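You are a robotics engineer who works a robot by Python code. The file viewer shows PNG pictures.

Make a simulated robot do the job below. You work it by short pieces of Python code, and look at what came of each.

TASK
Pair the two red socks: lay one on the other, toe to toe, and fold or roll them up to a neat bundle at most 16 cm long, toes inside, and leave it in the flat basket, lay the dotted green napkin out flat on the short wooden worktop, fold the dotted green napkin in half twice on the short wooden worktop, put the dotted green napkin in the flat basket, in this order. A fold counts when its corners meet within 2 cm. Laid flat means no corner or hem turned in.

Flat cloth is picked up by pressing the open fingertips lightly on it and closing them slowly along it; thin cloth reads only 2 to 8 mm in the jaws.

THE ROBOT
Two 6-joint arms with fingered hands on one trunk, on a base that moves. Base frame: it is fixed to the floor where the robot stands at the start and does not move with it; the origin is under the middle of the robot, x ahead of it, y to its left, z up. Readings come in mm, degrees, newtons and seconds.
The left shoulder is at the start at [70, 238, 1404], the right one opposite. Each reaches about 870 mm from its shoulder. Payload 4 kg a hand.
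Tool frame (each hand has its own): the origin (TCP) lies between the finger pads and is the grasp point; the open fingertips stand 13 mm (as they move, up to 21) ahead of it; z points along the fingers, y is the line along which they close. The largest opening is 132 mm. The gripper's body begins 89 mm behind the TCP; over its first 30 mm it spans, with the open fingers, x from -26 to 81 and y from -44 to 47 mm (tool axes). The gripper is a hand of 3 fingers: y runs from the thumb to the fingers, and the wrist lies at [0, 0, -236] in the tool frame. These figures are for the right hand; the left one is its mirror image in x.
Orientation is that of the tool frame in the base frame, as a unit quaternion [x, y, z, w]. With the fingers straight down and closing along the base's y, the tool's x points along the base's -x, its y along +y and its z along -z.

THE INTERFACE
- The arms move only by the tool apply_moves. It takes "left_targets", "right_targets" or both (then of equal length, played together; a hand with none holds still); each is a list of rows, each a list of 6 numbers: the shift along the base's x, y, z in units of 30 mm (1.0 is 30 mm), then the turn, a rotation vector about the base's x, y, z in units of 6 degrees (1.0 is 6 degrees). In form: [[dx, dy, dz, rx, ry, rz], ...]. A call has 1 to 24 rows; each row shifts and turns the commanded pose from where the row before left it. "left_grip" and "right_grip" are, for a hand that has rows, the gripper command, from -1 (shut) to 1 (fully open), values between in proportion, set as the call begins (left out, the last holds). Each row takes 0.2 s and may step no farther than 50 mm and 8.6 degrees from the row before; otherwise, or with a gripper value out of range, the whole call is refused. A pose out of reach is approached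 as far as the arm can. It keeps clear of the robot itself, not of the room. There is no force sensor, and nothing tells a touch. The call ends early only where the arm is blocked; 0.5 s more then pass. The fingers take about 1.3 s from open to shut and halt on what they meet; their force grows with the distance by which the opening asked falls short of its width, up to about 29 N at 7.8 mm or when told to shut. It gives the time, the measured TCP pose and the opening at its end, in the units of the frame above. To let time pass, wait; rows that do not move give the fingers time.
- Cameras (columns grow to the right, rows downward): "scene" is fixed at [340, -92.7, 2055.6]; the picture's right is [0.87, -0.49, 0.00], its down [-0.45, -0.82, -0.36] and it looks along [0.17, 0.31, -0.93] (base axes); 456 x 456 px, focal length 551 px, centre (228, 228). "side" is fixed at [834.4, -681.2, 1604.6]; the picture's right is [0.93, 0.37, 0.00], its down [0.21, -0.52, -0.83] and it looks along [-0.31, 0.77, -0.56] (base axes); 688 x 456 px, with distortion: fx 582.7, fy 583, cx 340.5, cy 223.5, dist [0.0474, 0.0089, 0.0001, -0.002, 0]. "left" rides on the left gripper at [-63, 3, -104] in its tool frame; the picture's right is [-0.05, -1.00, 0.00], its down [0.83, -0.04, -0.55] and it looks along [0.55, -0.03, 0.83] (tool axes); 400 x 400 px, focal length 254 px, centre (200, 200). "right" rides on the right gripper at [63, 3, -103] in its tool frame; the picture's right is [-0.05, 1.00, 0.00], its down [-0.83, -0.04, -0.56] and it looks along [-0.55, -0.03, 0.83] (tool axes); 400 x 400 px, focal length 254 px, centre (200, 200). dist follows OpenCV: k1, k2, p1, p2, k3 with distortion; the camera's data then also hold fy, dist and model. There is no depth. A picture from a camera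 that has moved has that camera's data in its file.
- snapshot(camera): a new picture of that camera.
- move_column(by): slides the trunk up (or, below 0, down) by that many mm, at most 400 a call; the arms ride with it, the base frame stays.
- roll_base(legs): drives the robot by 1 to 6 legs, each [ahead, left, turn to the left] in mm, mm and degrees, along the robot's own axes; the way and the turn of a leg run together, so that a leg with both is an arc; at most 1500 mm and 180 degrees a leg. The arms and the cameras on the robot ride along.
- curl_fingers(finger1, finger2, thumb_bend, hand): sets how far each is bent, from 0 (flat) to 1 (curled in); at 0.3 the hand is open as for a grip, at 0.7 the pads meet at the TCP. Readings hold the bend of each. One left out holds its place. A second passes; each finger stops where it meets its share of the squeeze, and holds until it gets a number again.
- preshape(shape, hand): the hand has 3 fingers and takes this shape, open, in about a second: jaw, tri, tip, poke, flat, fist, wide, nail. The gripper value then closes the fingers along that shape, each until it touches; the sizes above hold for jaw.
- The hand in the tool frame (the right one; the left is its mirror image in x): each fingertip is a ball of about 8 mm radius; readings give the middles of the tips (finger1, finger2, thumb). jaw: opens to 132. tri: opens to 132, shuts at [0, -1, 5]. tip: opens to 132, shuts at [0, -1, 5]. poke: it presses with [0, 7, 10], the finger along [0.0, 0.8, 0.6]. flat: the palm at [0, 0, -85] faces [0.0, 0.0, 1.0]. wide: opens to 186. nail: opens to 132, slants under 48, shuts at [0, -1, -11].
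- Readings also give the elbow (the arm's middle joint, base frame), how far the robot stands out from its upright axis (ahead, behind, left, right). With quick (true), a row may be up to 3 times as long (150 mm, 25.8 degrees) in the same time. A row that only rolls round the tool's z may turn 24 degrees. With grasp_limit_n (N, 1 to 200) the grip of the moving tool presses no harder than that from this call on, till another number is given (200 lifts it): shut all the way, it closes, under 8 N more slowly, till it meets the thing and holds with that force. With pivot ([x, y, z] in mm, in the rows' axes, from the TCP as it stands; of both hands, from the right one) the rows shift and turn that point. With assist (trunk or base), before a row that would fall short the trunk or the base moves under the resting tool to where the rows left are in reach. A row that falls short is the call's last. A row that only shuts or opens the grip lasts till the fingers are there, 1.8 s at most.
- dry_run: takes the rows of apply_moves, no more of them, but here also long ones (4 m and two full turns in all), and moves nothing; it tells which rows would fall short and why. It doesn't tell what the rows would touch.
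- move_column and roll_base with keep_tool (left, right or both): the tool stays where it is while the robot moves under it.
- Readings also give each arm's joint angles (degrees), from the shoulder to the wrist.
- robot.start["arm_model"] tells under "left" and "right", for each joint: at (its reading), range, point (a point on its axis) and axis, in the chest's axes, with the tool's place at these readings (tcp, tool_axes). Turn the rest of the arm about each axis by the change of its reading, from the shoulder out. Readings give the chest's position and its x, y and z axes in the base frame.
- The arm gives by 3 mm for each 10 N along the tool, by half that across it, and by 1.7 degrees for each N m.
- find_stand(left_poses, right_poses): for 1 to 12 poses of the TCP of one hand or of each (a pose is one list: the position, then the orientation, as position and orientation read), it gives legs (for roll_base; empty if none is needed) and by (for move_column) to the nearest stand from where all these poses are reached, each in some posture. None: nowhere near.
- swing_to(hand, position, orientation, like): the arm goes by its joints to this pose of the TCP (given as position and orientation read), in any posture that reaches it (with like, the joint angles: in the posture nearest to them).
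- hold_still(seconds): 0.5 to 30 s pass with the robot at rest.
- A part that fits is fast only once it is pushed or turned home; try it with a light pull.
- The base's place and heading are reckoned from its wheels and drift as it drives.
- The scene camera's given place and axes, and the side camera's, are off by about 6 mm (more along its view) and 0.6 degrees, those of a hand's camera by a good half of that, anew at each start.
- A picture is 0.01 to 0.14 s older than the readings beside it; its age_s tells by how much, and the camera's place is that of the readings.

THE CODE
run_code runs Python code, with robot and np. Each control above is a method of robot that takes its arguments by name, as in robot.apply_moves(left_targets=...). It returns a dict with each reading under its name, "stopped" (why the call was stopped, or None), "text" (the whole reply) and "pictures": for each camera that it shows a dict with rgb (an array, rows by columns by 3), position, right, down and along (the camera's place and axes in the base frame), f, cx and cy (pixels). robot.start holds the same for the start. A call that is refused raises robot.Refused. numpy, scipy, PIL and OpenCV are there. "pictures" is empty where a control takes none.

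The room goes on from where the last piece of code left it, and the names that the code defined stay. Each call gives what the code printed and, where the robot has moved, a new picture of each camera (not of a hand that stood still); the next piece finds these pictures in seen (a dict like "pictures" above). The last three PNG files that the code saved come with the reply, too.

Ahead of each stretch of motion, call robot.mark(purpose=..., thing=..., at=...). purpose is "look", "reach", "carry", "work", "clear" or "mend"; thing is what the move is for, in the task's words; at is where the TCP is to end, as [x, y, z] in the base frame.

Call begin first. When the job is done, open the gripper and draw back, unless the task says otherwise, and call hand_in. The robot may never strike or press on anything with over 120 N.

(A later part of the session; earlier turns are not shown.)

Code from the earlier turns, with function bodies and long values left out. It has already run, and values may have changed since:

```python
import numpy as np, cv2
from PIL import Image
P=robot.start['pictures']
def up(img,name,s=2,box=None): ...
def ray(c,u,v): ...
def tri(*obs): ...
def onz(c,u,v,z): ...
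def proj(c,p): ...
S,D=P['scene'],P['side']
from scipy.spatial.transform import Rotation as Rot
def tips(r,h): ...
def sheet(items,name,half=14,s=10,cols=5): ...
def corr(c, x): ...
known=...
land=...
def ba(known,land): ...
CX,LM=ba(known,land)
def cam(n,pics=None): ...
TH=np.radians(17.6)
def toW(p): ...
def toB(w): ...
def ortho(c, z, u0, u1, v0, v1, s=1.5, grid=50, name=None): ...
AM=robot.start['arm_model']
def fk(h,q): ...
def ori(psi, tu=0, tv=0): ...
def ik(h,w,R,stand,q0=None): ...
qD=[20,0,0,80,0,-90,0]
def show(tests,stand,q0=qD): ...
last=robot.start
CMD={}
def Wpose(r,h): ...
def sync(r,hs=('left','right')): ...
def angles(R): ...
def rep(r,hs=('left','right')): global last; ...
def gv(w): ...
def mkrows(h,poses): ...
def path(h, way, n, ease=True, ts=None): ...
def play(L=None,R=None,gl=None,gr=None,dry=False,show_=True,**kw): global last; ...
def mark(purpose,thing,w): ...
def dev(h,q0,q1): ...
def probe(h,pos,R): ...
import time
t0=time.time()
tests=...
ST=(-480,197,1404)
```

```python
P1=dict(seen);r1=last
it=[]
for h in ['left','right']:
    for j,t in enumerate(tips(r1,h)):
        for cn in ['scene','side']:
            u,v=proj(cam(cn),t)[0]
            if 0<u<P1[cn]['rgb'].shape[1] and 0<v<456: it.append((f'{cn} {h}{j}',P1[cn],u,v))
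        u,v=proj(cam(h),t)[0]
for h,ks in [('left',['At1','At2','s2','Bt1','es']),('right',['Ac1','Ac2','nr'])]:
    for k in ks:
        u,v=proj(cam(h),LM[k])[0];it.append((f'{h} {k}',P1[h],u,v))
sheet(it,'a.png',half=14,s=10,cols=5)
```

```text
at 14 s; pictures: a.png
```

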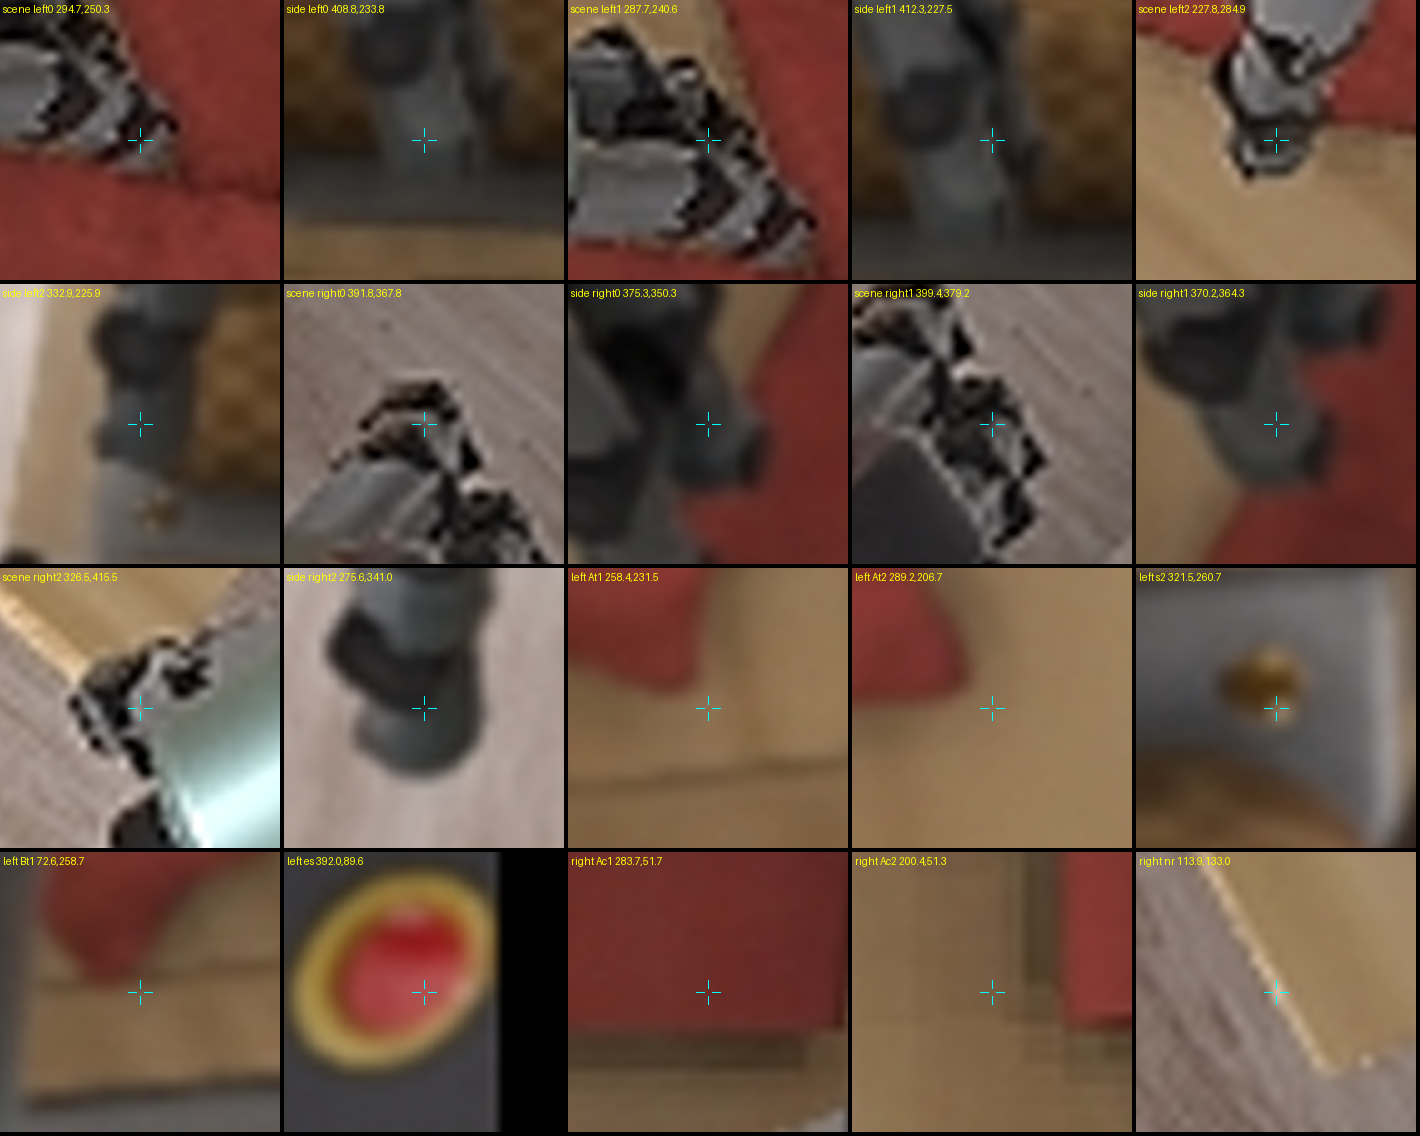

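```python
tl1,tr1=tips(r1,'left'),tips(r1,'right')
known+=[(S,'scene',tl1[2],(227.2,285.3)),(D,'side',tl1[2],(332.9,226.6)),(D,'side',tr1[0],(375.8,351.5)),(D,'side',tr1[1],(370.3,365.2)),(D,'side',tr1[2],(275.1,342.3)),(S,'scene',tl1[0],(294.7,250.3)),(S,'scene',tr1[0],(391.8,367.8))]
for k,uv in [('At1',(256.8,229.7)),('At2',(286.9,205.4)),('s2',(320.1,258.4)),('Bt1',(68.8,257.9)),('es',(389.2,87.4))]: land[k].append((P1['left'],'left',uv))
for k,uv in [('Ac1',(297.1,55.4)),('Ac2',(207.7,54.7)),('nr',(119.2,141.2))]: land[k].append((P1['right'],'right',uv))
CX,LM=ba(known,land)
with np.printoptions(precision=2): print(CX)
for k,v in LM.items(): print(k,toW(v),[(n,(proj(corr(c,CX[n]),v)[0]-uv).round(1).tolist()) for c,n,uv in land[k]])
for c,n,p_,uv in known: print(n,proj(corr(c,CX[n]),p_)[0]-uv,end=' ')
```

```text
cost 41.839691022897576
{'scene': array([-1.18, -3.37, -8.26, -0.01,  0.85,  0.38]), 'side': array([ 1.44, -4.2 ,  1.71, -0.27,  0.07,  0.23]), 'left': array([-1.13, -0.63, -3.81, -0.1 ,  0.21,  0.04]), 'right': array([-0.65,  1.62, -1.35, -0.72,  0.53,  0.61])}
nr [ -2.3  -5.5 869.6] [('scene', [0.2, 0.9]), ('side', [-1.3, 1.2]), ('right', [1.3, 1.4]), ('right', [0.0, -0.7])]
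At1 [ 95.7 403.1 874.9] [('scene', [-0.4, 0.7]), ('side', [0.4, -0.2]), ('left', [-0.1, 0.0])]
At2 [ 60.6 377.2 874.5] [('scene', [-0.2, -0.2]), ('side', [-0.2, -0.3]), ('left', [-0.1, -0.2]), ('left', [0.1, -0.2])]
Ac1 [175.7   1.4 879.8] [('scene', [1.5, -0.4]), ('side', [0.6, -0.6]), ('right', [-0.9, 0.0])]
Ac2 [100.6  30.8 881.3] [('scene', [-0.1, 0.0]), ('side', [-0.2, 0.0]), ('right', [0.1, -0.0])]
Bt1 [359.  417.3 872.9] [('scene', [0.3, 0.0]), ('side', [-0.1, 0.2]), ('left', [0.1, 0.2])]
Bt2 [395.3 390.8 874.8] [('scene', [0.1, -0.1]), ('side', [-0.1, 0.1])]
Bc1 [357.1  42.6 879.9] [('scene', [-0.3, 0.5]), ('side', [0.4, -0.2])]
Bc2 [284.8  13.7 874. ] [('scene', [0.1, -0.1]), ('side', [-0.1, 0.0])]
s1 [382.3 453.9 873.4] [('scene', [-0.1, 0.1]), ('side', [0.1, -0.1])]
s2 [ 31.1 452.4 873.1] [('scene', [0.1, 0.1]), ('side', [-0.2, 0.1]), ('left', [-0.1, 0.1])]
s3 [381.6 887.3 870.6] [('scene', [0.0, -0.0]), ('side', [-0.0, 0.0])]
es [-299.2  381.6  256.3] [('scene', [0.2, -0.2]), ('side', [0.0, 0.2]), ('left', [0.1, 0.1]), ('left', [0.3, 0.2])]
side [0.8 0.2] side [-0.3  0.3] side [ 0.7 -0.3] scene [ 0.4 -1.4] side [0.4 0.4] side [1.3 0.1] scene [-0.4 -1. ] side [ 0.  -0.4] side [-0.9 -0.6] side [-0.5 -0.4] side [ 0.5 -1. ] scene [-1.2 -0.3] scene [-2.1 -0.8]
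at 14 s; pictures: none, as the robot has not moved
```

```python
ZT=871
def leg_to(u,v,head=0):
    x,y,th=last['robot x, y, heading'];d=toB(np.array([u,v,0.]))[:2]-[x,y];t=np.radians(th)
    d=np.array([[np.cos(t),np.sin(t)],[-np.sin(t),np.cos(t)]])@d;a=np.radians(np.degrees(TH)+head-th)
    if abs(a)>1e-3: d=np.linalg.solve(np.array([[np.sin(a),-(1-np.cos(a))],[1-np.cos(a),np.sin(a)]])/a,d)
    return [float(d[0]),float(d[1]),float(np.degrees(a))]
def stand(): x,y,th=last['robot x, y, heading'];return np.r_[toW([x,y,0])[:2],last['chest position'][2]],th-np.degrees(TH)
lg=leg_to(-480,197);print(lg)
mark('reach','red sock',(85,350,1010))
r=robot.roll_base(legs=[lg]);sync(r);rep(r);print(stand())
```

```text
[12.13680507778489, -116.51131838118448, 17.700000000000003]
t 15.7 stopped None chest [-476.5  198.2 1405.7]
  left [  84.9  356.6 1010.2] [-89.4   9.9  -6.1] err [0. 0. 0.] w 131.9 q [24, -10, 0, 93, -4, -106, 2] bend [0.3, 0.3, 0.3]
     tips [[159.3, 345.0, 1019.5], [158.6, 370.0, 1016.7], [11.5, 354.5, 993.6]]
  right [ 120.1   50.9 1009.2] [-89.5   9.7   6.2] err [0. 0. 0.] w 132.0 q [30, -9, 0, 84, -3, -103, 3] bend [0.3, 0.3, 0.3]
     tips [[193.4, 63.3, 1018.0], [194.5, 39.6, 1015.4], [46.9, 51.1, 992.9]]
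(array([-480. ,  197.5, 1405.7]), np.float64(0.09999999999999787))
at 16 s; pictures: scene, right, left, side
```

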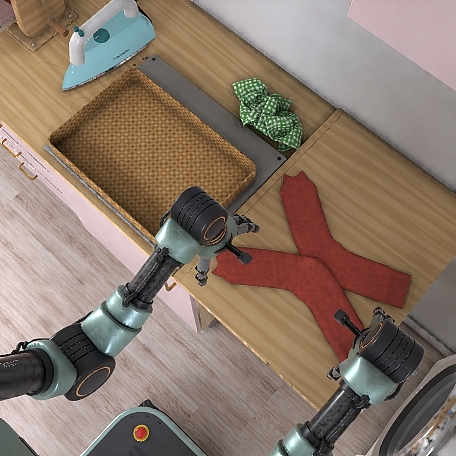

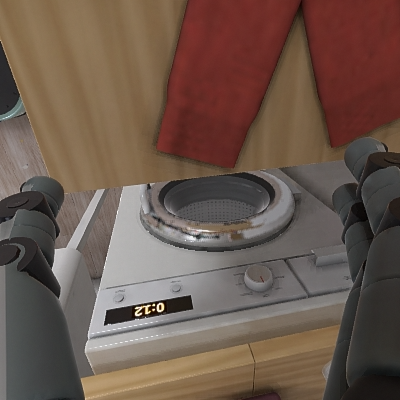

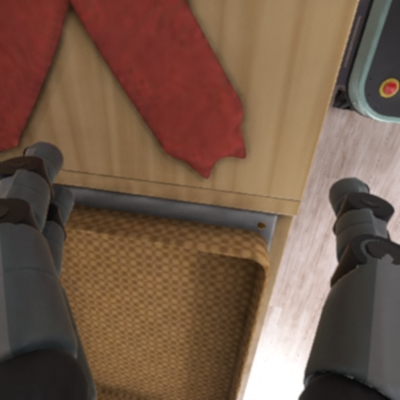

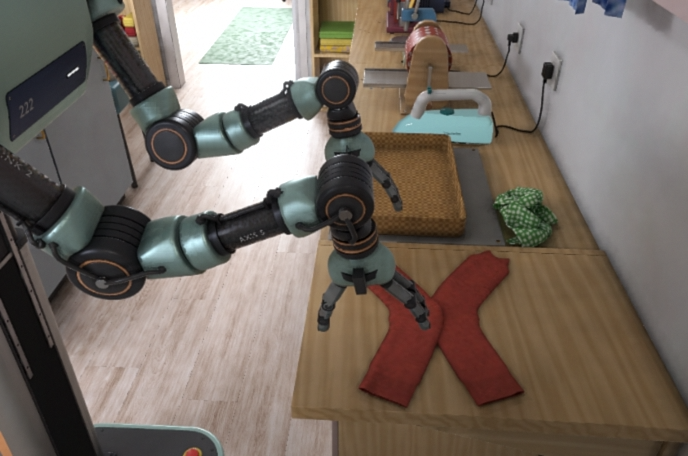

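```python
def hcat(ims,name):
    W=sum(i.width for i in ims)+4*len(ims);H=max(i.height for i in ims);im=Image.new('RGB',(W,H));x=0
    for i in ims: im.paste(i,(x,0));x+=i.width+4
    im.save(name)
P2=dict(seen)
hcat([ortho(cam('left'),ZT+4,-20,280,250,480,3),ortho(cam('right'),ZT+6,-20,280,-30,200,3)],'a.png')
ortho(cam('scene',P),ZT+4,-20,430,-30,480,2.5,name='b.png')
```

```text
at 16 s; pictures: a.png, b.png
```

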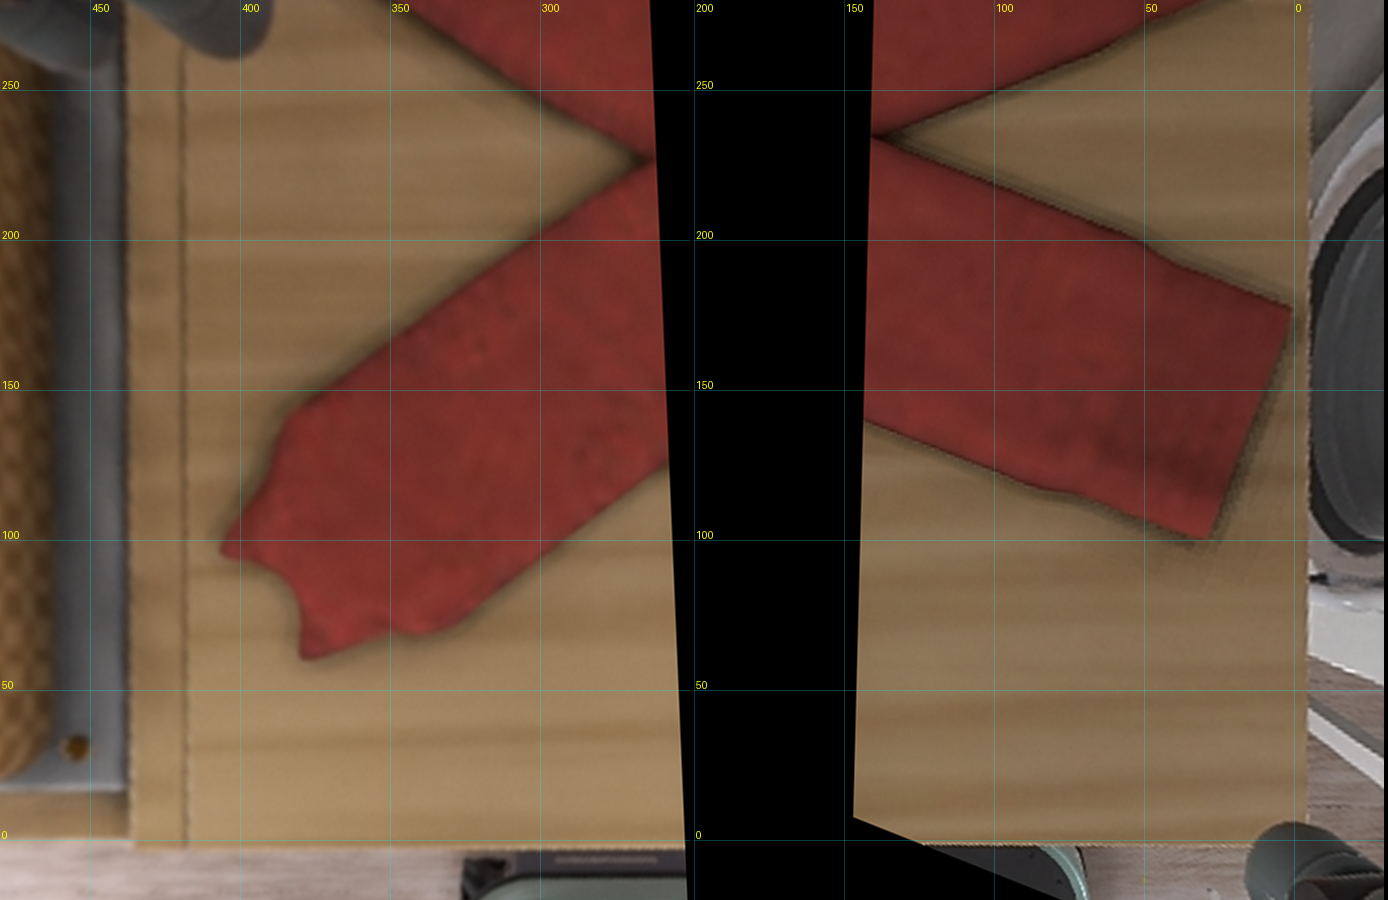

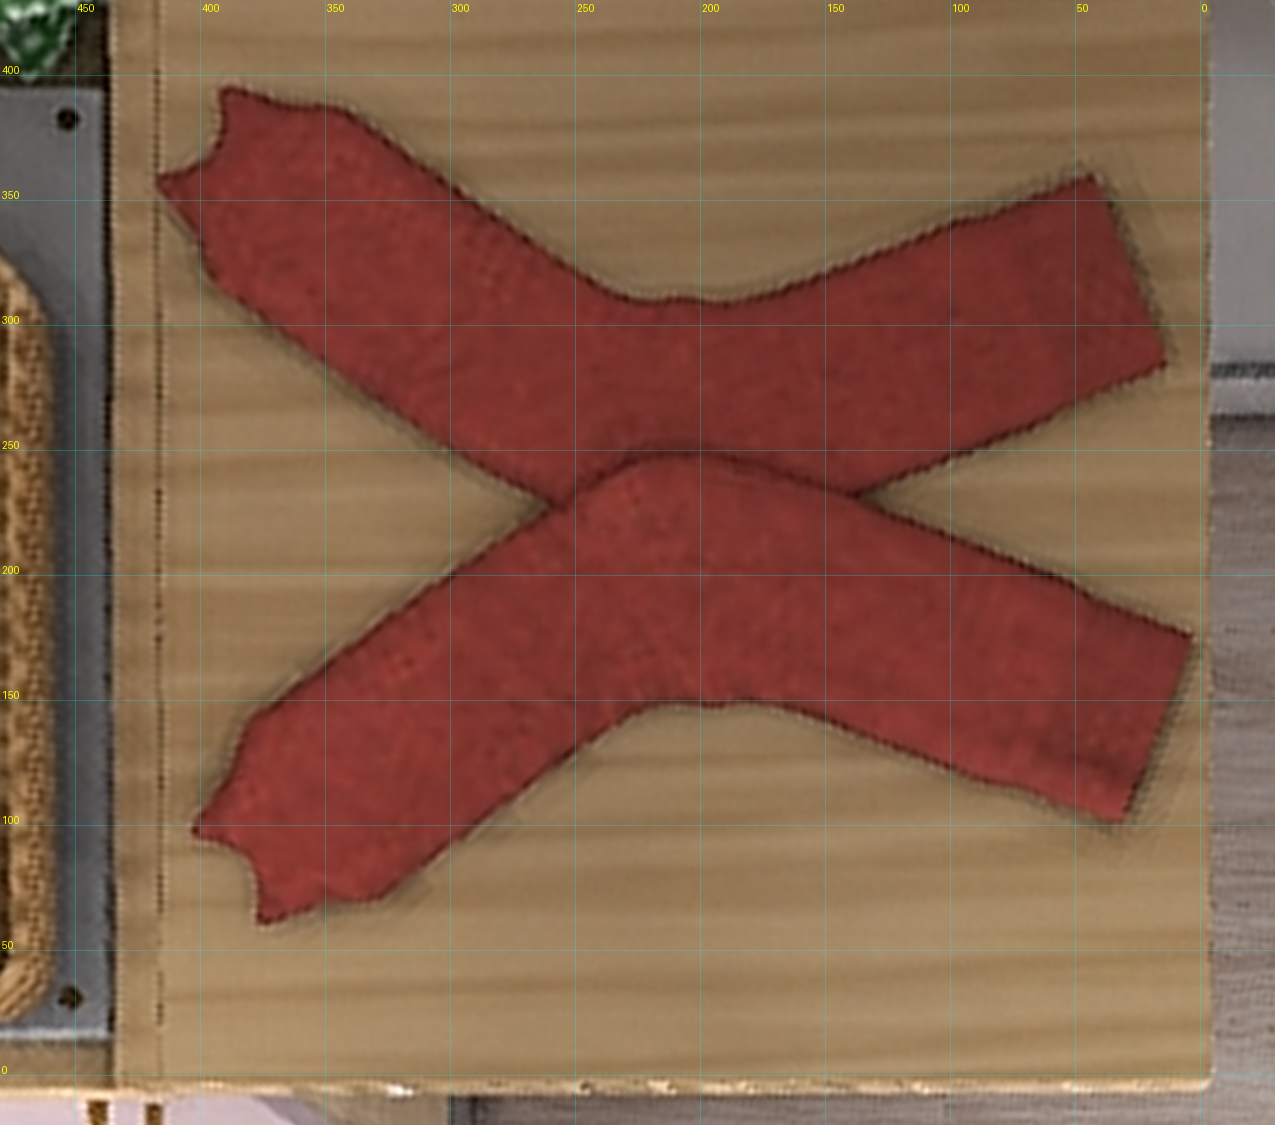

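```python
mark('reach','red sock',(85,341,893))
L=path('left',[(85,345,940,-90,2,-2),(85,341,905,-90,0,0)],8);R=path('right',[(124,54,940,-90,2,2),(125,55,905,-90,0,0)],8)
play(L,R,dry=True)
r=play(L,R,gl=40,gr=40)
print(r['left_fingertips'],r['right_fingertips'])
```

```text
every row is in reach
left fingertips at the last pose, as now bent (base frame): [[598.0, 206.0, 900.0], [591.0, 229.0, 900.0], [452.0, 172.0, 901.0]]
right fingertips at the last pose, as now bent (base frame): [[715.0, -31.0, 901.0], [722.0, -54.0, 901.0], [577.0, -87.0, 901.0]]
t 18.3 stopped None chest [-475.7  199.3 1405.6]
  left [ 84.5 341.  903.9] [-90.    0.1  -0.1] err [-0.5  0.  -1.1] w 39.6 q [29, -12, 0, 66, -11, -95, 4] bend [0.58, 0.58, 0.58]
     tips [[112.6, 329.3, 899.5], [112.8, 352.8, 898.7], [55.1, 340.5, 899.4]]
  right [124.9  56.8 904.5] [-89.9   0.2  -0.3] err [-0.1  1.8 -0.5] w 39.7 q [37, -10, 0, 52, -8, -90, 6] bend [0.58, 0.58, 0.58]
     tips [[152.0, 69.0, 899.7], [151.6, 45.3, 899.3], [95.5, 57.0, 899.8]]
[[-11.7, 28.1, 4.5], [11.8, 28.3, 5.2], [-0.5, -29.4, 4.5]] [[12.2, 27.1, 4.8], [-11.5, 26.6, 5.3], [0.3, -29.4, 4.6]]
at 18 s; pictures: scene, right, left, side
```

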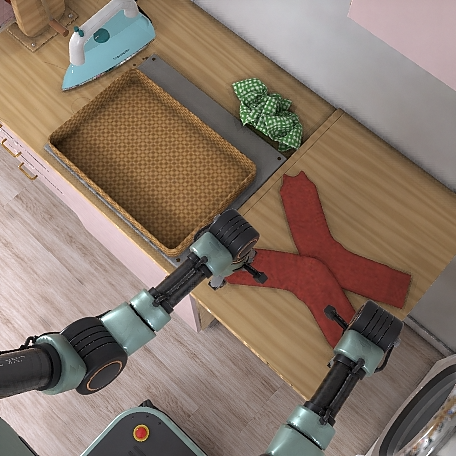

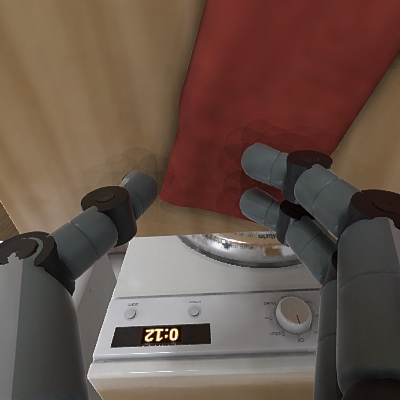

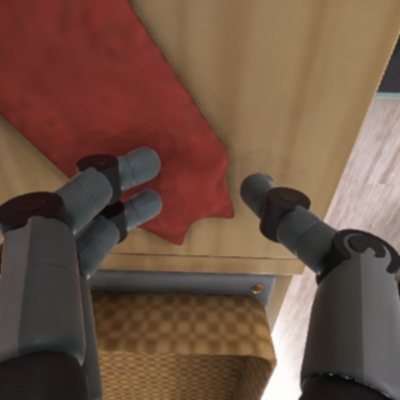

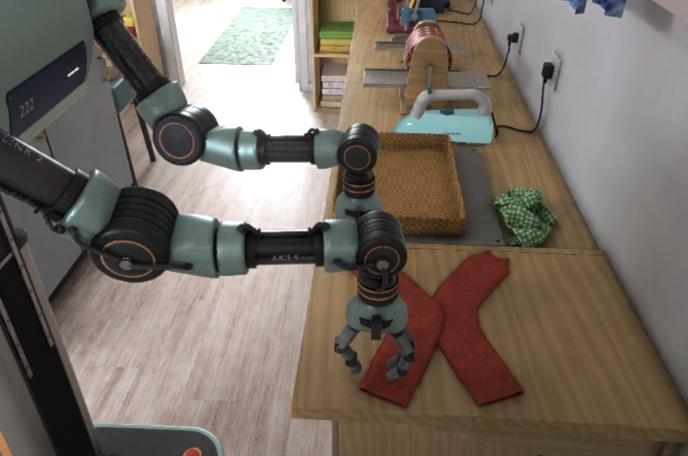

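```python
P3=dict(seen)
mark('reach','red sock',(85,341,884))
L=path('left',[(85,341,884,-90,0,0)],5);R=path('right',[(124,55,884,-90,0,0)],5)
r=play(L,R)
print(r['left_fingertips'],r['right_fingertips'])
```

```text
t 19.8 stopped None chest [-477.9  199.  1404.8]
  left [ 86.7 340.  886.1] [-90.    0.6  -0. ] err [ 1.7 -1.   2.1] w 39.4 q [29, -12, 0, 62, -10, -91, 5] bend [0.59, 0.59, 0.58]
     tips [[114.0, 328.1, 881.6], [113.8, 351.3, 881.5], [57.3, 339.5, 881.3]]
  right [124.7  55.4 887.4] [-90.    0.5  -0.2] err [0.7 0.4 3.4] w 40.0 q [38, -10, 0, 48, -8, -86, 7] bend [0.58, 0.58, 0.58]
     tips [[151.8, 67.6, 882.8], [151.3, 43.9, 882.4], [95.3, 55.7, 882.6]]
[[-11.9, 27.3, 4.8], [11.3, 27.1, 4.9], [-0.5, -29.4, 4.5]] [[12.2, 27.1, 4.8], [-11.5, 26.6, 5.3], [0.3, -29.4, 4.6]]
at 20 s; pictures: scene, right, left, side
```

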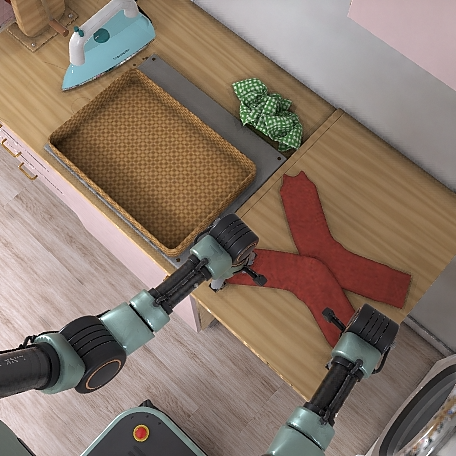

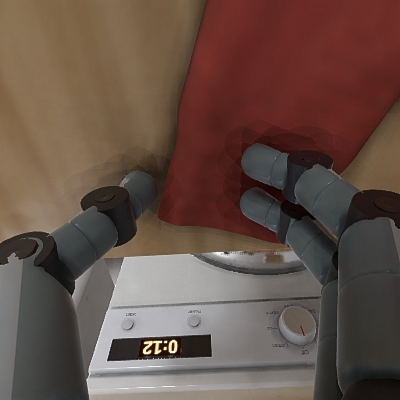

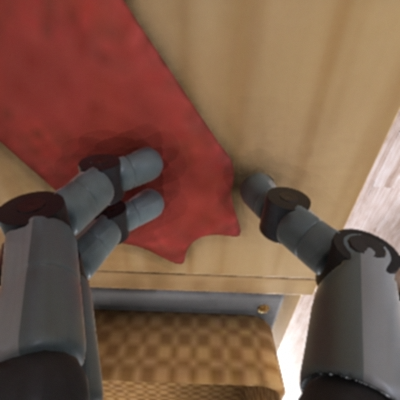

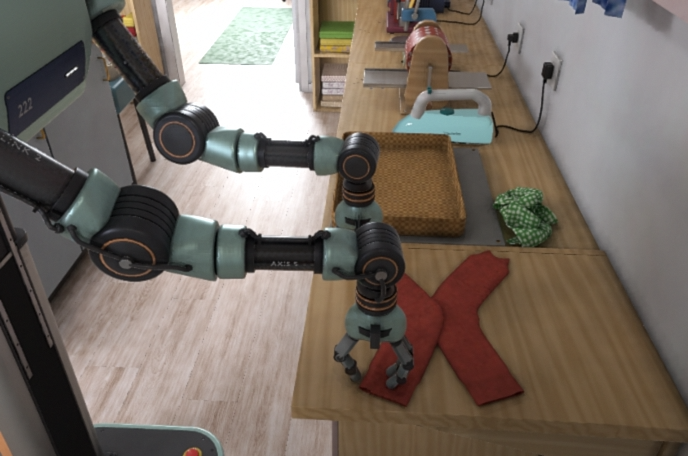

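```python
def hold(h,n=1): return [CMD[h]]*n
for w in (30,20,10,0):
    r=play(hold('left'),hold('right'),gl=w,gr=w,show_=False)
    print(w,r['clock'],r['left_grip_width'],r['right_grip_width'],r['left_position'][2],r['right_position'][2])
rep(r)
```

```text
30 20.9 23.8 19.2 886.3 884.7
20 21.6 16.7 18.6 886.1 887.7
10 22.8 7.1 8.9 886.1 885.4
0 23.8 4.0 5.6 886.0 885.5
t 23.8 stopped None chest [-475.6  198.4 1404.3]
  left [ 85.8 338.8 886. ] [-90.1   0.1  -0.2] err [ 0.8 -2.2  2. ] w 4.0 q [29, -12, 0, 62, -10, -91, 5] bend [0.71, 0.72, 0.71]
     tips [[92.0, 327.4, 883.2], [89.3, 350.1, 884.3], [80.6, 339.0, 884.9]]
  right [123.6  56.3 885.5] [-89.9   0.2  -0.3] err [-0.4  1.3  1.5] w 5.6 q [38, -10, 0, 48, -8, -86, 7] bend [0.71, 0.71, 0.7]
     tips [[130.4, 68.4, 883.1], [131.9, 44.2, 882.7], [118.3, 55.6, 884.2]]
at 24 s; pictures: scene, right, left, side
```

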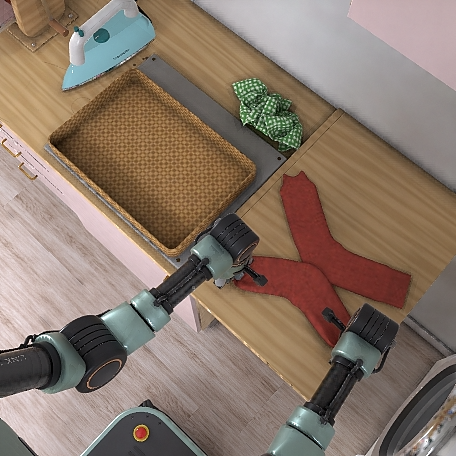

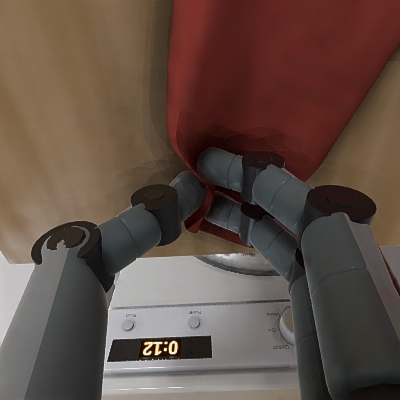

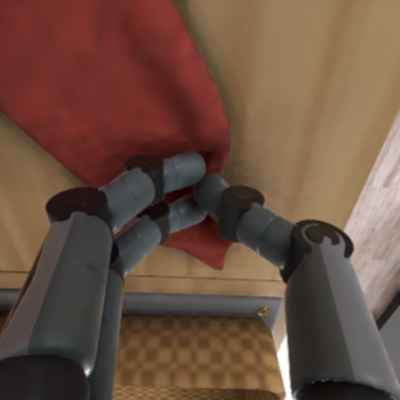

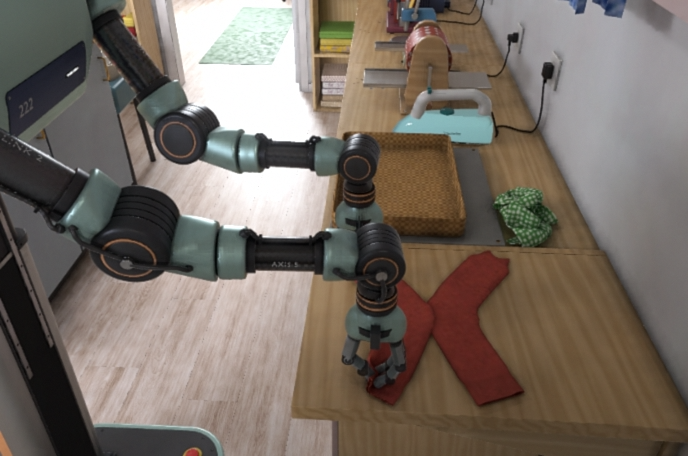

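```python
def lim(q0): return np.interp(q0,[20,25,30,35,45,55],[-9,-11,-13,-14,-17,-18])
def chk(h,ways,st=None,q0=None):
    st=stand()[0] if st is None else st;q=q0 or last[h+'_joint angles']
    for w in ways:
        q,e,el=ik(h,w[:3],ori(*w[3:]),st,q);print(' ',h,w,q.round(0),'err',round(e,1),'roll margin',round(q[1]-lim(q[0]),1),'elbow',el.round(0))
WL=[(92,341,960,-90,6,-6),(70,341,1075,-90,16,-11)];WR=[(118,57,945,-90,6,6),(70,58,1040,-90,16,11)]
chk('left',WL);chk('right',WR)
st2=(-290,197,1404)
chk('left',[(260,341,1075,-90,16,-11),(270,352,1030,-90,14,-8),(340,352,970,-90,14,-3),(385,352,895,-90,14,0)],st2)
chk('right',[(260,58,1040,-90,16,11),(262,68,1000,-90,12,9),(315,68,950,-90,10,5),(346,68,895,-90,10,0)],st2)
L=path('left',WL,12);R=path('right',WR,12)
t=play(L,R,dry=True)
```

```text
left (92, 341, 960, -90, 6, -6) [  27.  -10.    0.   79.   -3. -100.    3.] err 0.0 roll margin 2.0 elbow [-244.  381. 1136.]
  left (70, 341, 1075, -90, 16, -11) [  23.  -11.    0.  105.    0. -112.    3.] err 0.0 roll margin -0.4 elbow [-261.  376. 1127.]
  right (118, 57, 945, -90, 6, 6) [ 31.  -9.   0.  69.  -2. -94.   4.] err 0.0 roll margin 4.2 elbow [-221.   10. 1151.]
  right (70, 58, 1040, -90, 16, 11) [  20.  -11.    0.  103.   -0. -106.    2.] err 0.0 roll margin -2.1 elbow [-277.   21. 1119.]
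  left (260, 341, 1075, -90, 16, -11) [  23.  -11.    0.  105.    0. -112.    3.] err 0.0 roll margin -0.3 elbow [ -71.  376. 1127.]
  left (270, 352, 1030, -90, 14, -8) [  22.   -9.    0.   98.   -1. -106.    2.] err 0.0 roll margin 0.6 elbow [ -75.  382. 1124.]
  left (340, 352, 970, -90, 14, -3) [ 32.  -9.   0.  72.  -6. -90.   3.] err 0.0 roll margin 4.4 elbow [ -30.  384. 1152.]
  left (385, 352, 895, -90, 14, 0) [ 45.  -8.   0.  36.  -7. -67.   7.] err 0.0 roll margin 9.0 elbow [  23.  390. 1201.]
  right (260, 58, 1040, -90, 16, 11) [  20.  -11.    0.  102.   -0. -106.    2.] err 0.0 roll margin -2.2 elbow [ -87.   21. 1119.]
  right (262, 68, 1000, -90, 12, 9) [  20.  -13.    0.   94.   -4. -103.    2.] err 0.0 roll margin -3.7 elbow [ -85.   30. 1122.]
  right (315, 68, 950, -90, 10, 5) [ 30. -11.   0.  71.  -6. -91.   4.] err 0.0 roll margin 1.6 elbow [ -40.   22. 1147.]
  right (346, 68, 895, -90, 10, 0) [ 38. -11.   0.  48. -10. -77.   8.] err 0.0 roll margin 3.6 elbow [  -5.   22. 1176.]
left hand would fall short: row 10, 11, 12 (row 10: the arm would meet the robot's body; short by 13.0 mm and 1.0 degrees; no clear posture reaches the last pose from here; it does with the base -100.0 mm ahead and 0.0 to the left; it does with the tool turned by [-7.0, -13.0, -1.0] degrees about the base axes; with assist the robot looks for a place from which the rows are in reach)
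right hand would fall short: row 12 (row 12: the arm would meet the robot's body; short by 10.0 mm and 1.0 degrees; the last pose is in reach with the trunk moved by -50.0 mm; with assist the robot looks for a place from which the rows are in reach)
left fingertips at the last pose, as now bent (base frame): [[519.0, 181.0, 1076.0], [511.0, 203.0, 1072.0], [505.0, 189.0, 1072.0]]
right fingertips at the last pose, as now bent (base frame): [[598.0, -65.0, 1042.0], [607.0, -87.0, 1038.0], [591.0, -79.0, 1038.0]]
at 24 s; pictures: scene, side
```

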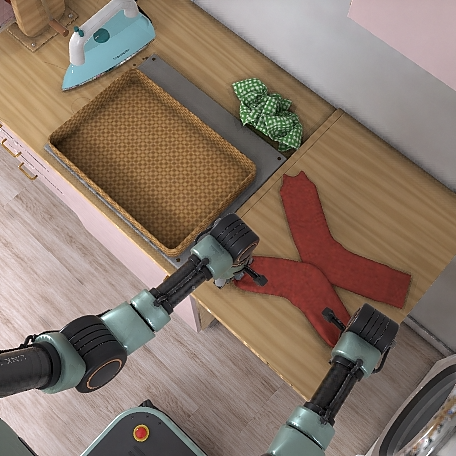

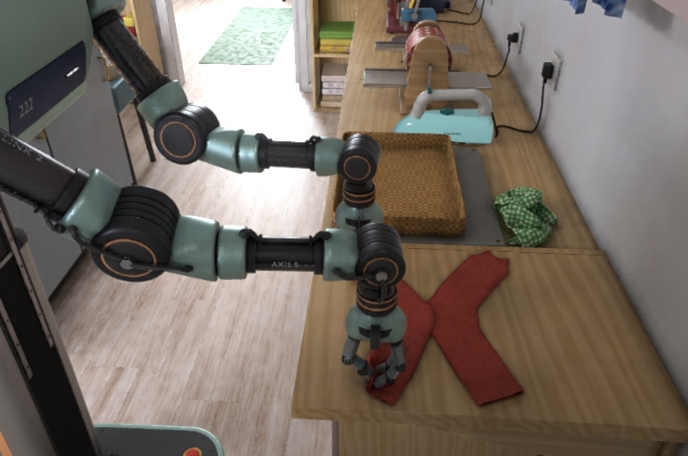

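```python
WL=[(95,341,960,-90,6,-7),(75,341,1072,-90,15,-17)];WR=[(122,57,945,-90,6,7),(75,58,1038,-90,14,17)]
chk('left',WL);chk('right',WR)
L=path('left',WL,12);R=path('right',WR,12)
t=play(L,R,dry=True)
if 'every row' in t['text']:
    mark('carry','red sock',WL[-1]);r=play(L,R)
```

```text
left (95, 341, 960, -90, 6, -7) [ 27.  -9.   0.  78.  -1. -99.   3.] err 0.0 roll margin 2.8 elbow [-241.  384. 1137.]
  left (75, 341, 1072, -90, 15, -17) [  24.   -5.    0.  103.   12. -111.    8.] err 0.0 roll margin 5.3 elbow [-256.  406. 1125.]
  right (122, 57, 945, -90, 6, 7) [ 32.  -8.   0.  67.  -1. -94.   4.] err 0.0 roll margin 5.0 elbow [-218.    6. 1153.]
  right (75, 58, 1038, -90, 14, 17) [  22.   -6.    0.   99.   12. -106.    6.] err 0.0 roll margin 3.8 elbow [-267.   -8. 1120.]
every row is in reach
left fingertips at the last pose, as now bent (base frame): [[524.0, 182.0, 1074.0], [516.0, 204.0, 1068.0], [510.0, 190.0, 1070.0]]
right fingertips at the last pose, as now bent (base frame): [[603.0, -63.0, 1041.0], [612.0, -85.0, 1034.0], [595.0, -78.0, 1036.0]]
t 26.6 stopped None chest [-476.   198.6 1404.3]
  left [  75.3  340.4 1070.7] [-90.3  15.  -16.9] err [ 0.3 -0.6 -1.3] w 0.1 q [23, -7, 0, 104, 11, -111, 6] bend [0.76, 0.72, 0.76]
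     tips [[70.1, 329.1, 1073.1], [80.1, 351.2, 1065.8], [76.5, 341.1, 1072.9]]
  right [  75.2   59.4 1039.4] [-90.1  13.9  16.9] err [0.2 1.4 1.4] w 5.3 q [21, -5, 0, 101, 12, -107, 7] bend [0.71, 0.71, 0.71]
     tips [[81.9, 71.4, 1042.3], [82.7, 49.0, 1034.3], [70.3, 59.3, 1036.8]]
at 27 s; pictures: scene, right, left, side
```

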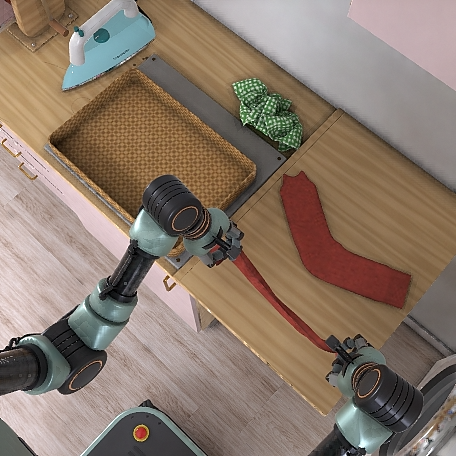

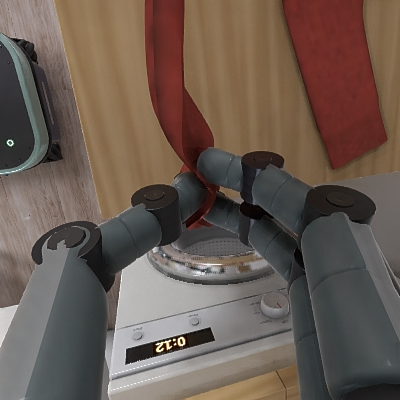

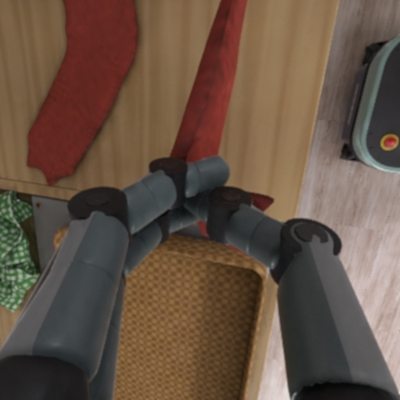

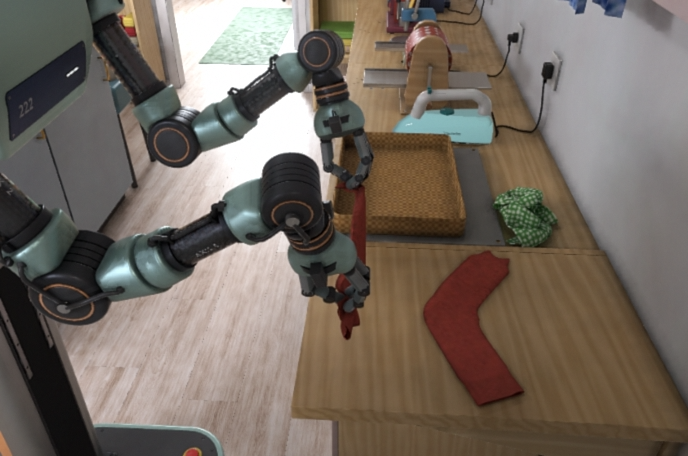

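```python
def crop(c,box,s): return Image.fromarray(c['rgb'][box[1]:box[3],box[0]:box[2]]).resize((int((box[2]-box[0])*s),int((box[3]-box[1])*s)),Image.BICUBIC)
hcat([crop(seen['scene'],(190,210,370,390),4.5),crop(seen['side'],(290,150,400,350),4)],'a.png')
ortho(cam('scene'),ZT+4,150,430,-30,480,2.5,name='b.png')
hcat([crop(seen['left'],(120,100,320,300),4),crop(seen['right'],(100,50,300,250),4)],'c.png')
```

```text
at 27 s; pictures: a.png, b.png, c.png
```

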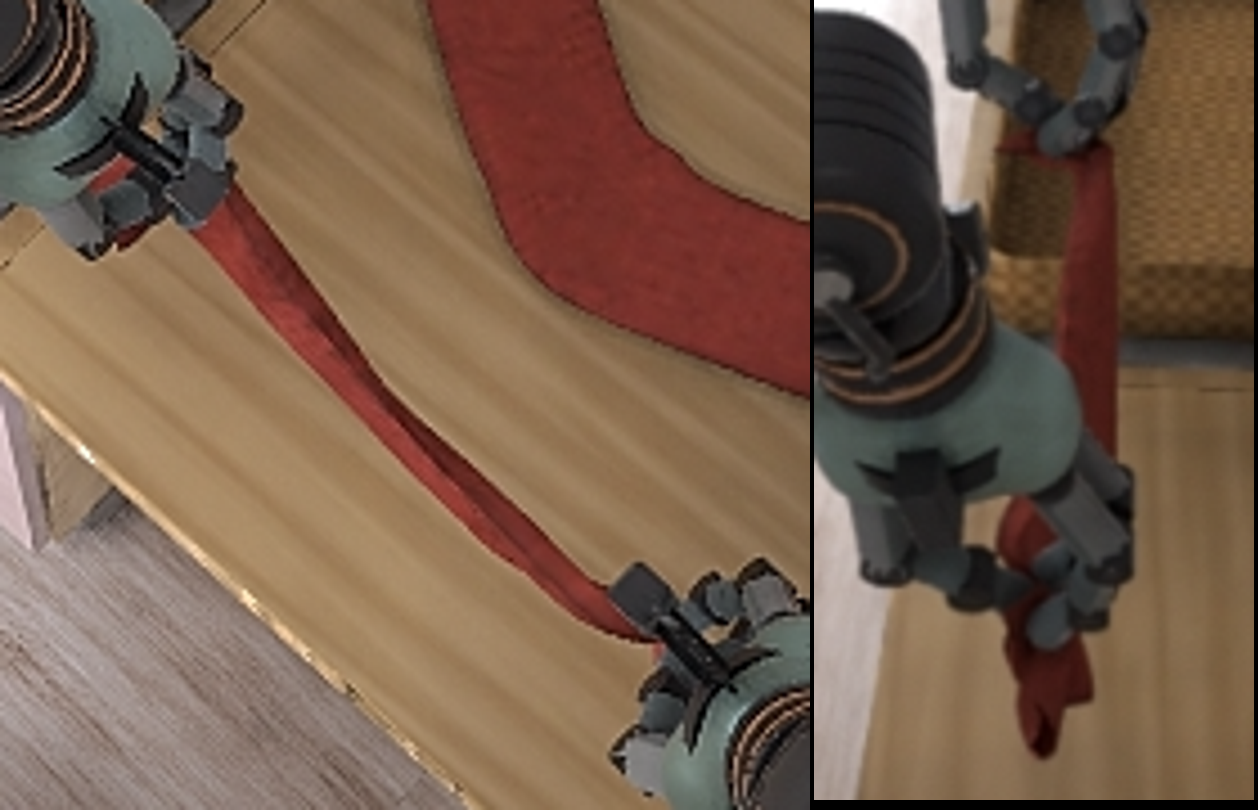

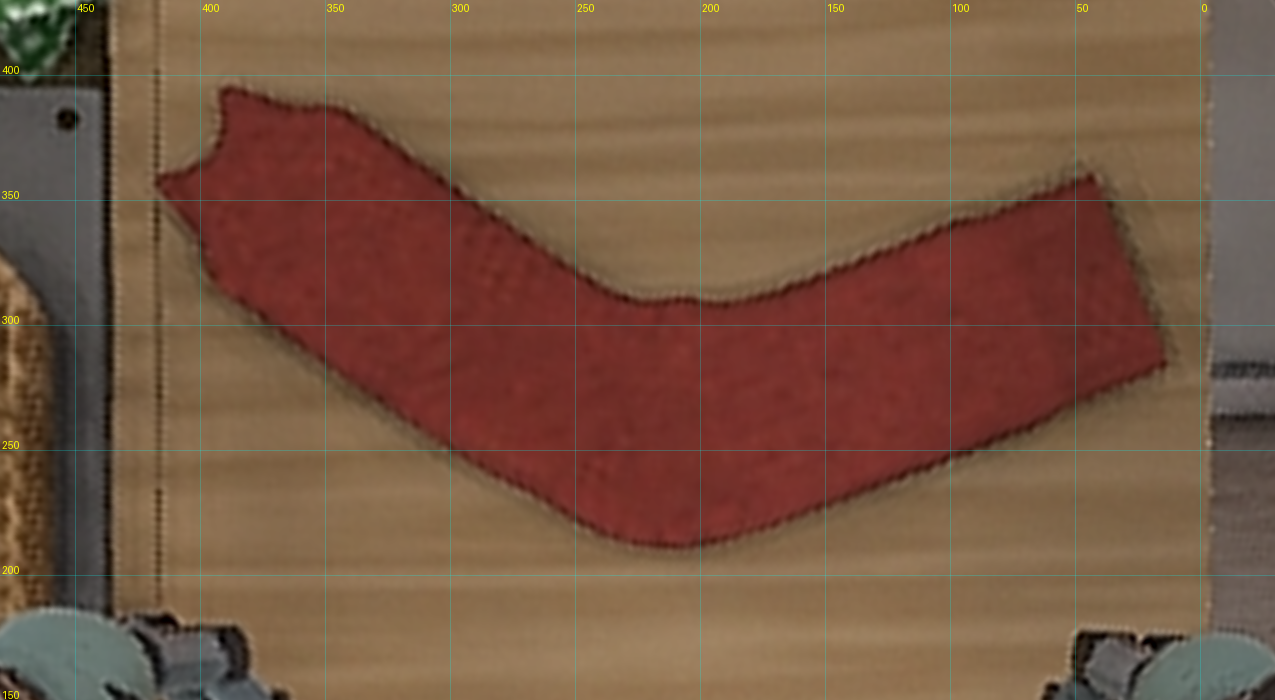

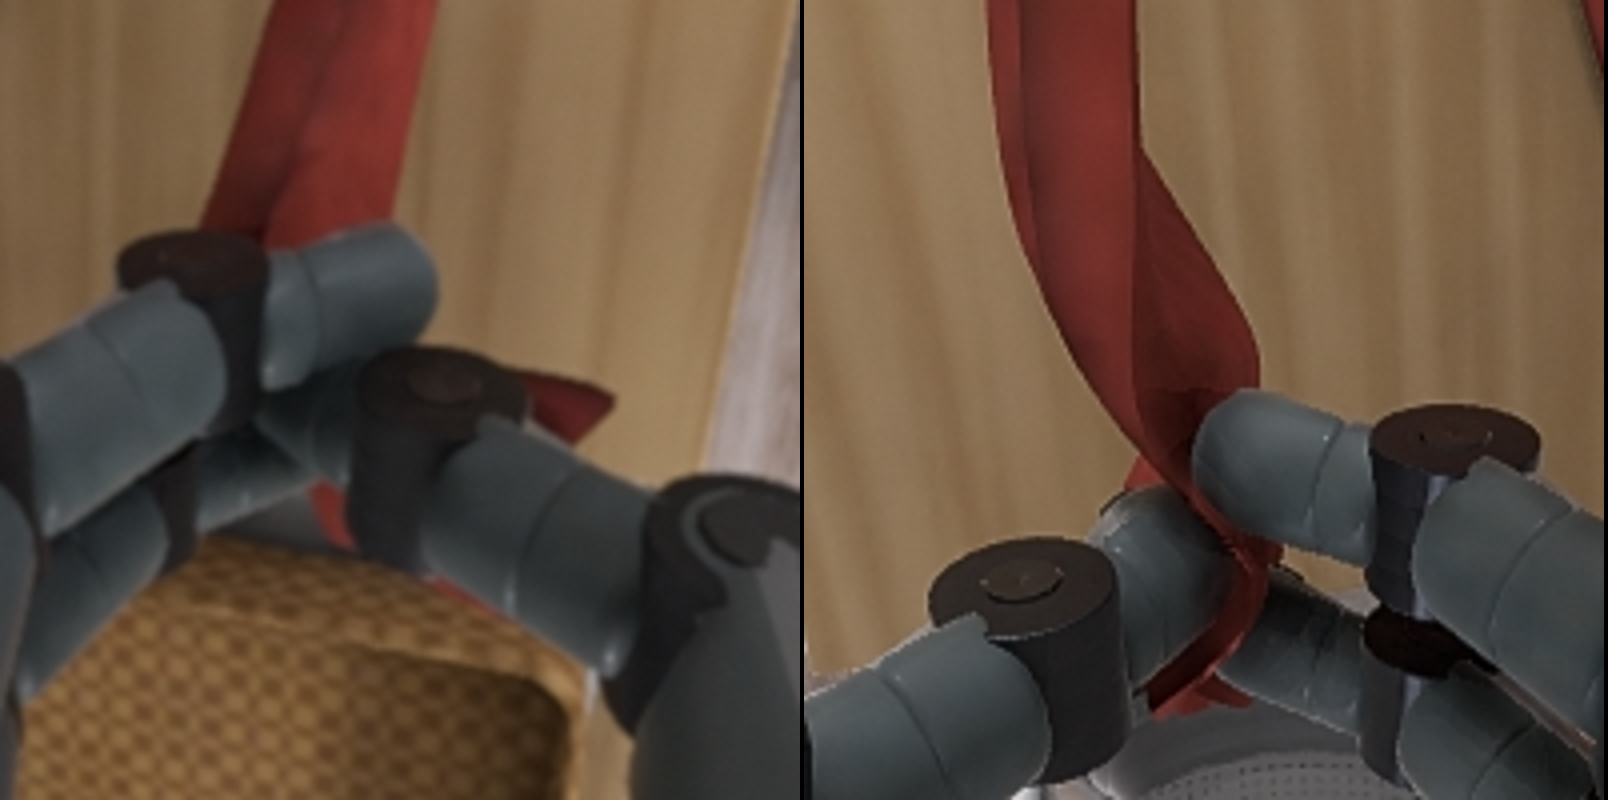

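```python
mark('carry','red sock',(220,341,1072))
def roll(u,v,head=0,**kw):
    x0,y0,t0=last['robot x, y, heading'];r=robot.roll_base(legs=[leg_to(u,v,head)],**kw)
    sync(r);rep(r);print('stand',stand());return r
r=roll(-338,205)
```

```text
t 28.7 stopped None chest [-335.5  207.9 1404.8]
  left [ 214.7  350.8 1070.8] [-90.2  14.9 -16.8] err [0. 0. 0.] w 0.1 q [23, -7, 0, 104, 11, -111, 6] bend [0.77, 0.72, 0.74]
     tips [[208.8, 339.9, 1073.1], [219.5, 360.9, 1065.2], [217.9, 351.2, 1072.2]]
  right [ 215.8   70.  1038.1] [-90.  14.  17.] err [0. 0. 0.] w 5.3 q [21, -5, 0, 101, 12, -107, 7] bend [0.71, 0.71, 0.71]
     tips [[222.5, 82.1, 1041.0], [223.3, 59.7, 1033.1], [211.0, 70.0, 1035.5]]
stand (array([-340.2,  207.7, 1404.8]), np.float64(0.3999999999999986))
at 29 s; pictures: scene, right, left, side
```

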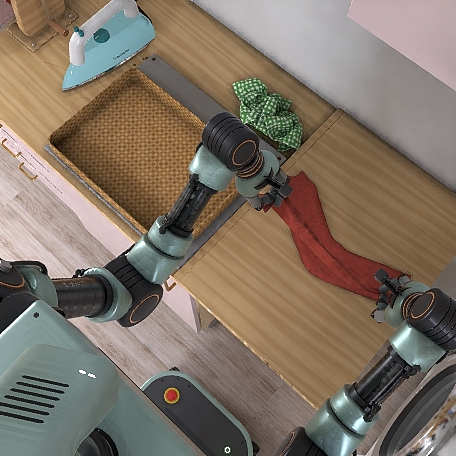

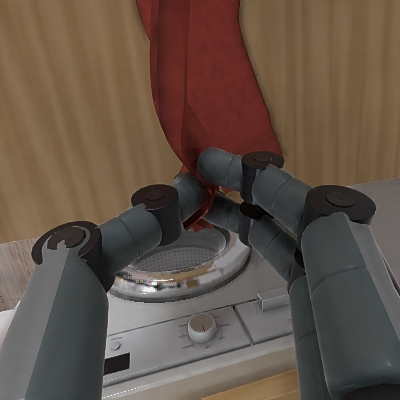

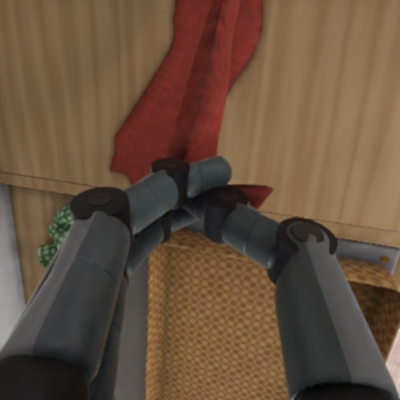

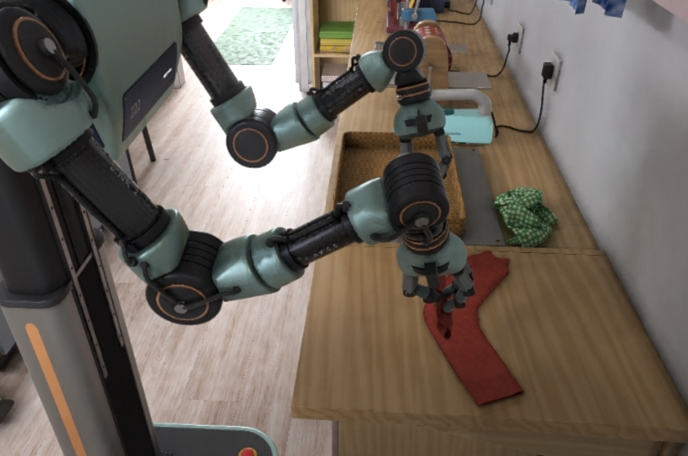

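```python
WL=[(222,353,1046,-90,15,-15),(275,353,1010,-90,16,-9),(335,353,958,-90,19,-3),(372,353,915,-90,21,0)]
WR=[(222,68,1012,-90,14,16),(262,68,985,-90,13,11),(308,68,945,-90,13,6),(337,68,912,-90,14,2)]
chk('left',WL);chk('right',WR)
L=path('left',WL,14);R=path('right',WR,14)
t=play(L,R,dry=True)
if 'every row' in t['text']:
    mark('carry','red sock',(385,353,897));r=play(L,R)
    ortho(cam('scene'),ZT+6,150,450,-30,480,2.5,name='b.png')
```

```text
left (222, 353, 1046, -90, 15, -15) [  23.   -6.    0.   99.    9. -107.    5.] err 0.0 roll margin 4.1 elbow [-121.  411. 1123.]
  left (275, 353, 1010, -90, 16, -9) [ 29.  -8.   0.  83.   1. -96.   3.] err 0.0 roll margin 4.3 elbow [ -93.  399. 1142.]
  left (335, 353, 958, -90, 19, -3) [ 37.  -9.   0.  59.  -6. -78.   5.] err 0.0 roll margin 5.6 elbow [ -57.  394. 1172.]
  left (372, 353, 915, -90, 21, 0) [ 48.  -9.   0.  31.  -9. -59.   9.] err 0.0 roll margin 8.6 elbow [ -16.  396. 1218.]
  right (222, 68, 1012, -90, 14, 16) [  21.   -6.    0.   95.   10. -102.    5.] err 0.0 roll margin 3.4 elbow [-130.    3. 1119.]
  right (262, 68, 985, -90, 13, 11) [ 28.  -8.   0.  81.   3. -95.   4.] err 0.0 roll margin 4.3 elbow [ -99.   13. 1138.]
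  right (308, 68, 945, -90, 13, 6) [ 36.  -8.   0.  60.  -2. -83.   4.] err 0.0 roll margin 6.0 elbow [ -61.   17. 1168.]
  right (337, 68, 912, -90, 14, 2) [ 45.  -9.   0.  39.  -6. -70.   7.] err 0.0 roll margin 8.1 elbow [ -28.   19. 1202.]
every row is in reach
left fingertips at the last pose, as now bent (base frame): [[792.0, 281.0, 914.0], [796.0, 307.0, 913.0], [797.0, 295.0, 918.0]]
right fingertips at the last pose, as now bent (base frame): [[852.0, 26.0, 912.0], [859.0, 3.0, 911.0], [844.0, 11.0, 910.0]]
t 35.7 stopped None chest [-333.5  208.2 1403.7]
  left [372.  352.2 914.6] [-90.   21.   -0.2] err [ 0.  -0.8 -0.4] w 0.1 q [46, -10, 0, 36, -10, -62, 8] bend [0.77, 0.72, 0.74]
     tips [[366.7, 340.9, 913.1], [376.5, 363.7, 912.5], [375.0, 352.3, 916.4]]
  right [338.7  67.3 912.5] [-89.7  14.3   2.3] err [ 1.7 -0.7  0.5] w 5.3 q [42, -8, 0, 46, -6, -73, 6] bend [0.71, 0.71, 0.71]
     tips [[345.8, 79.5, 912.3], [346.0, 55.9, 910.3], [333.9, 66.8, 909.9]]
at 36 s; pictures: scene, right, left, side, b.png
```

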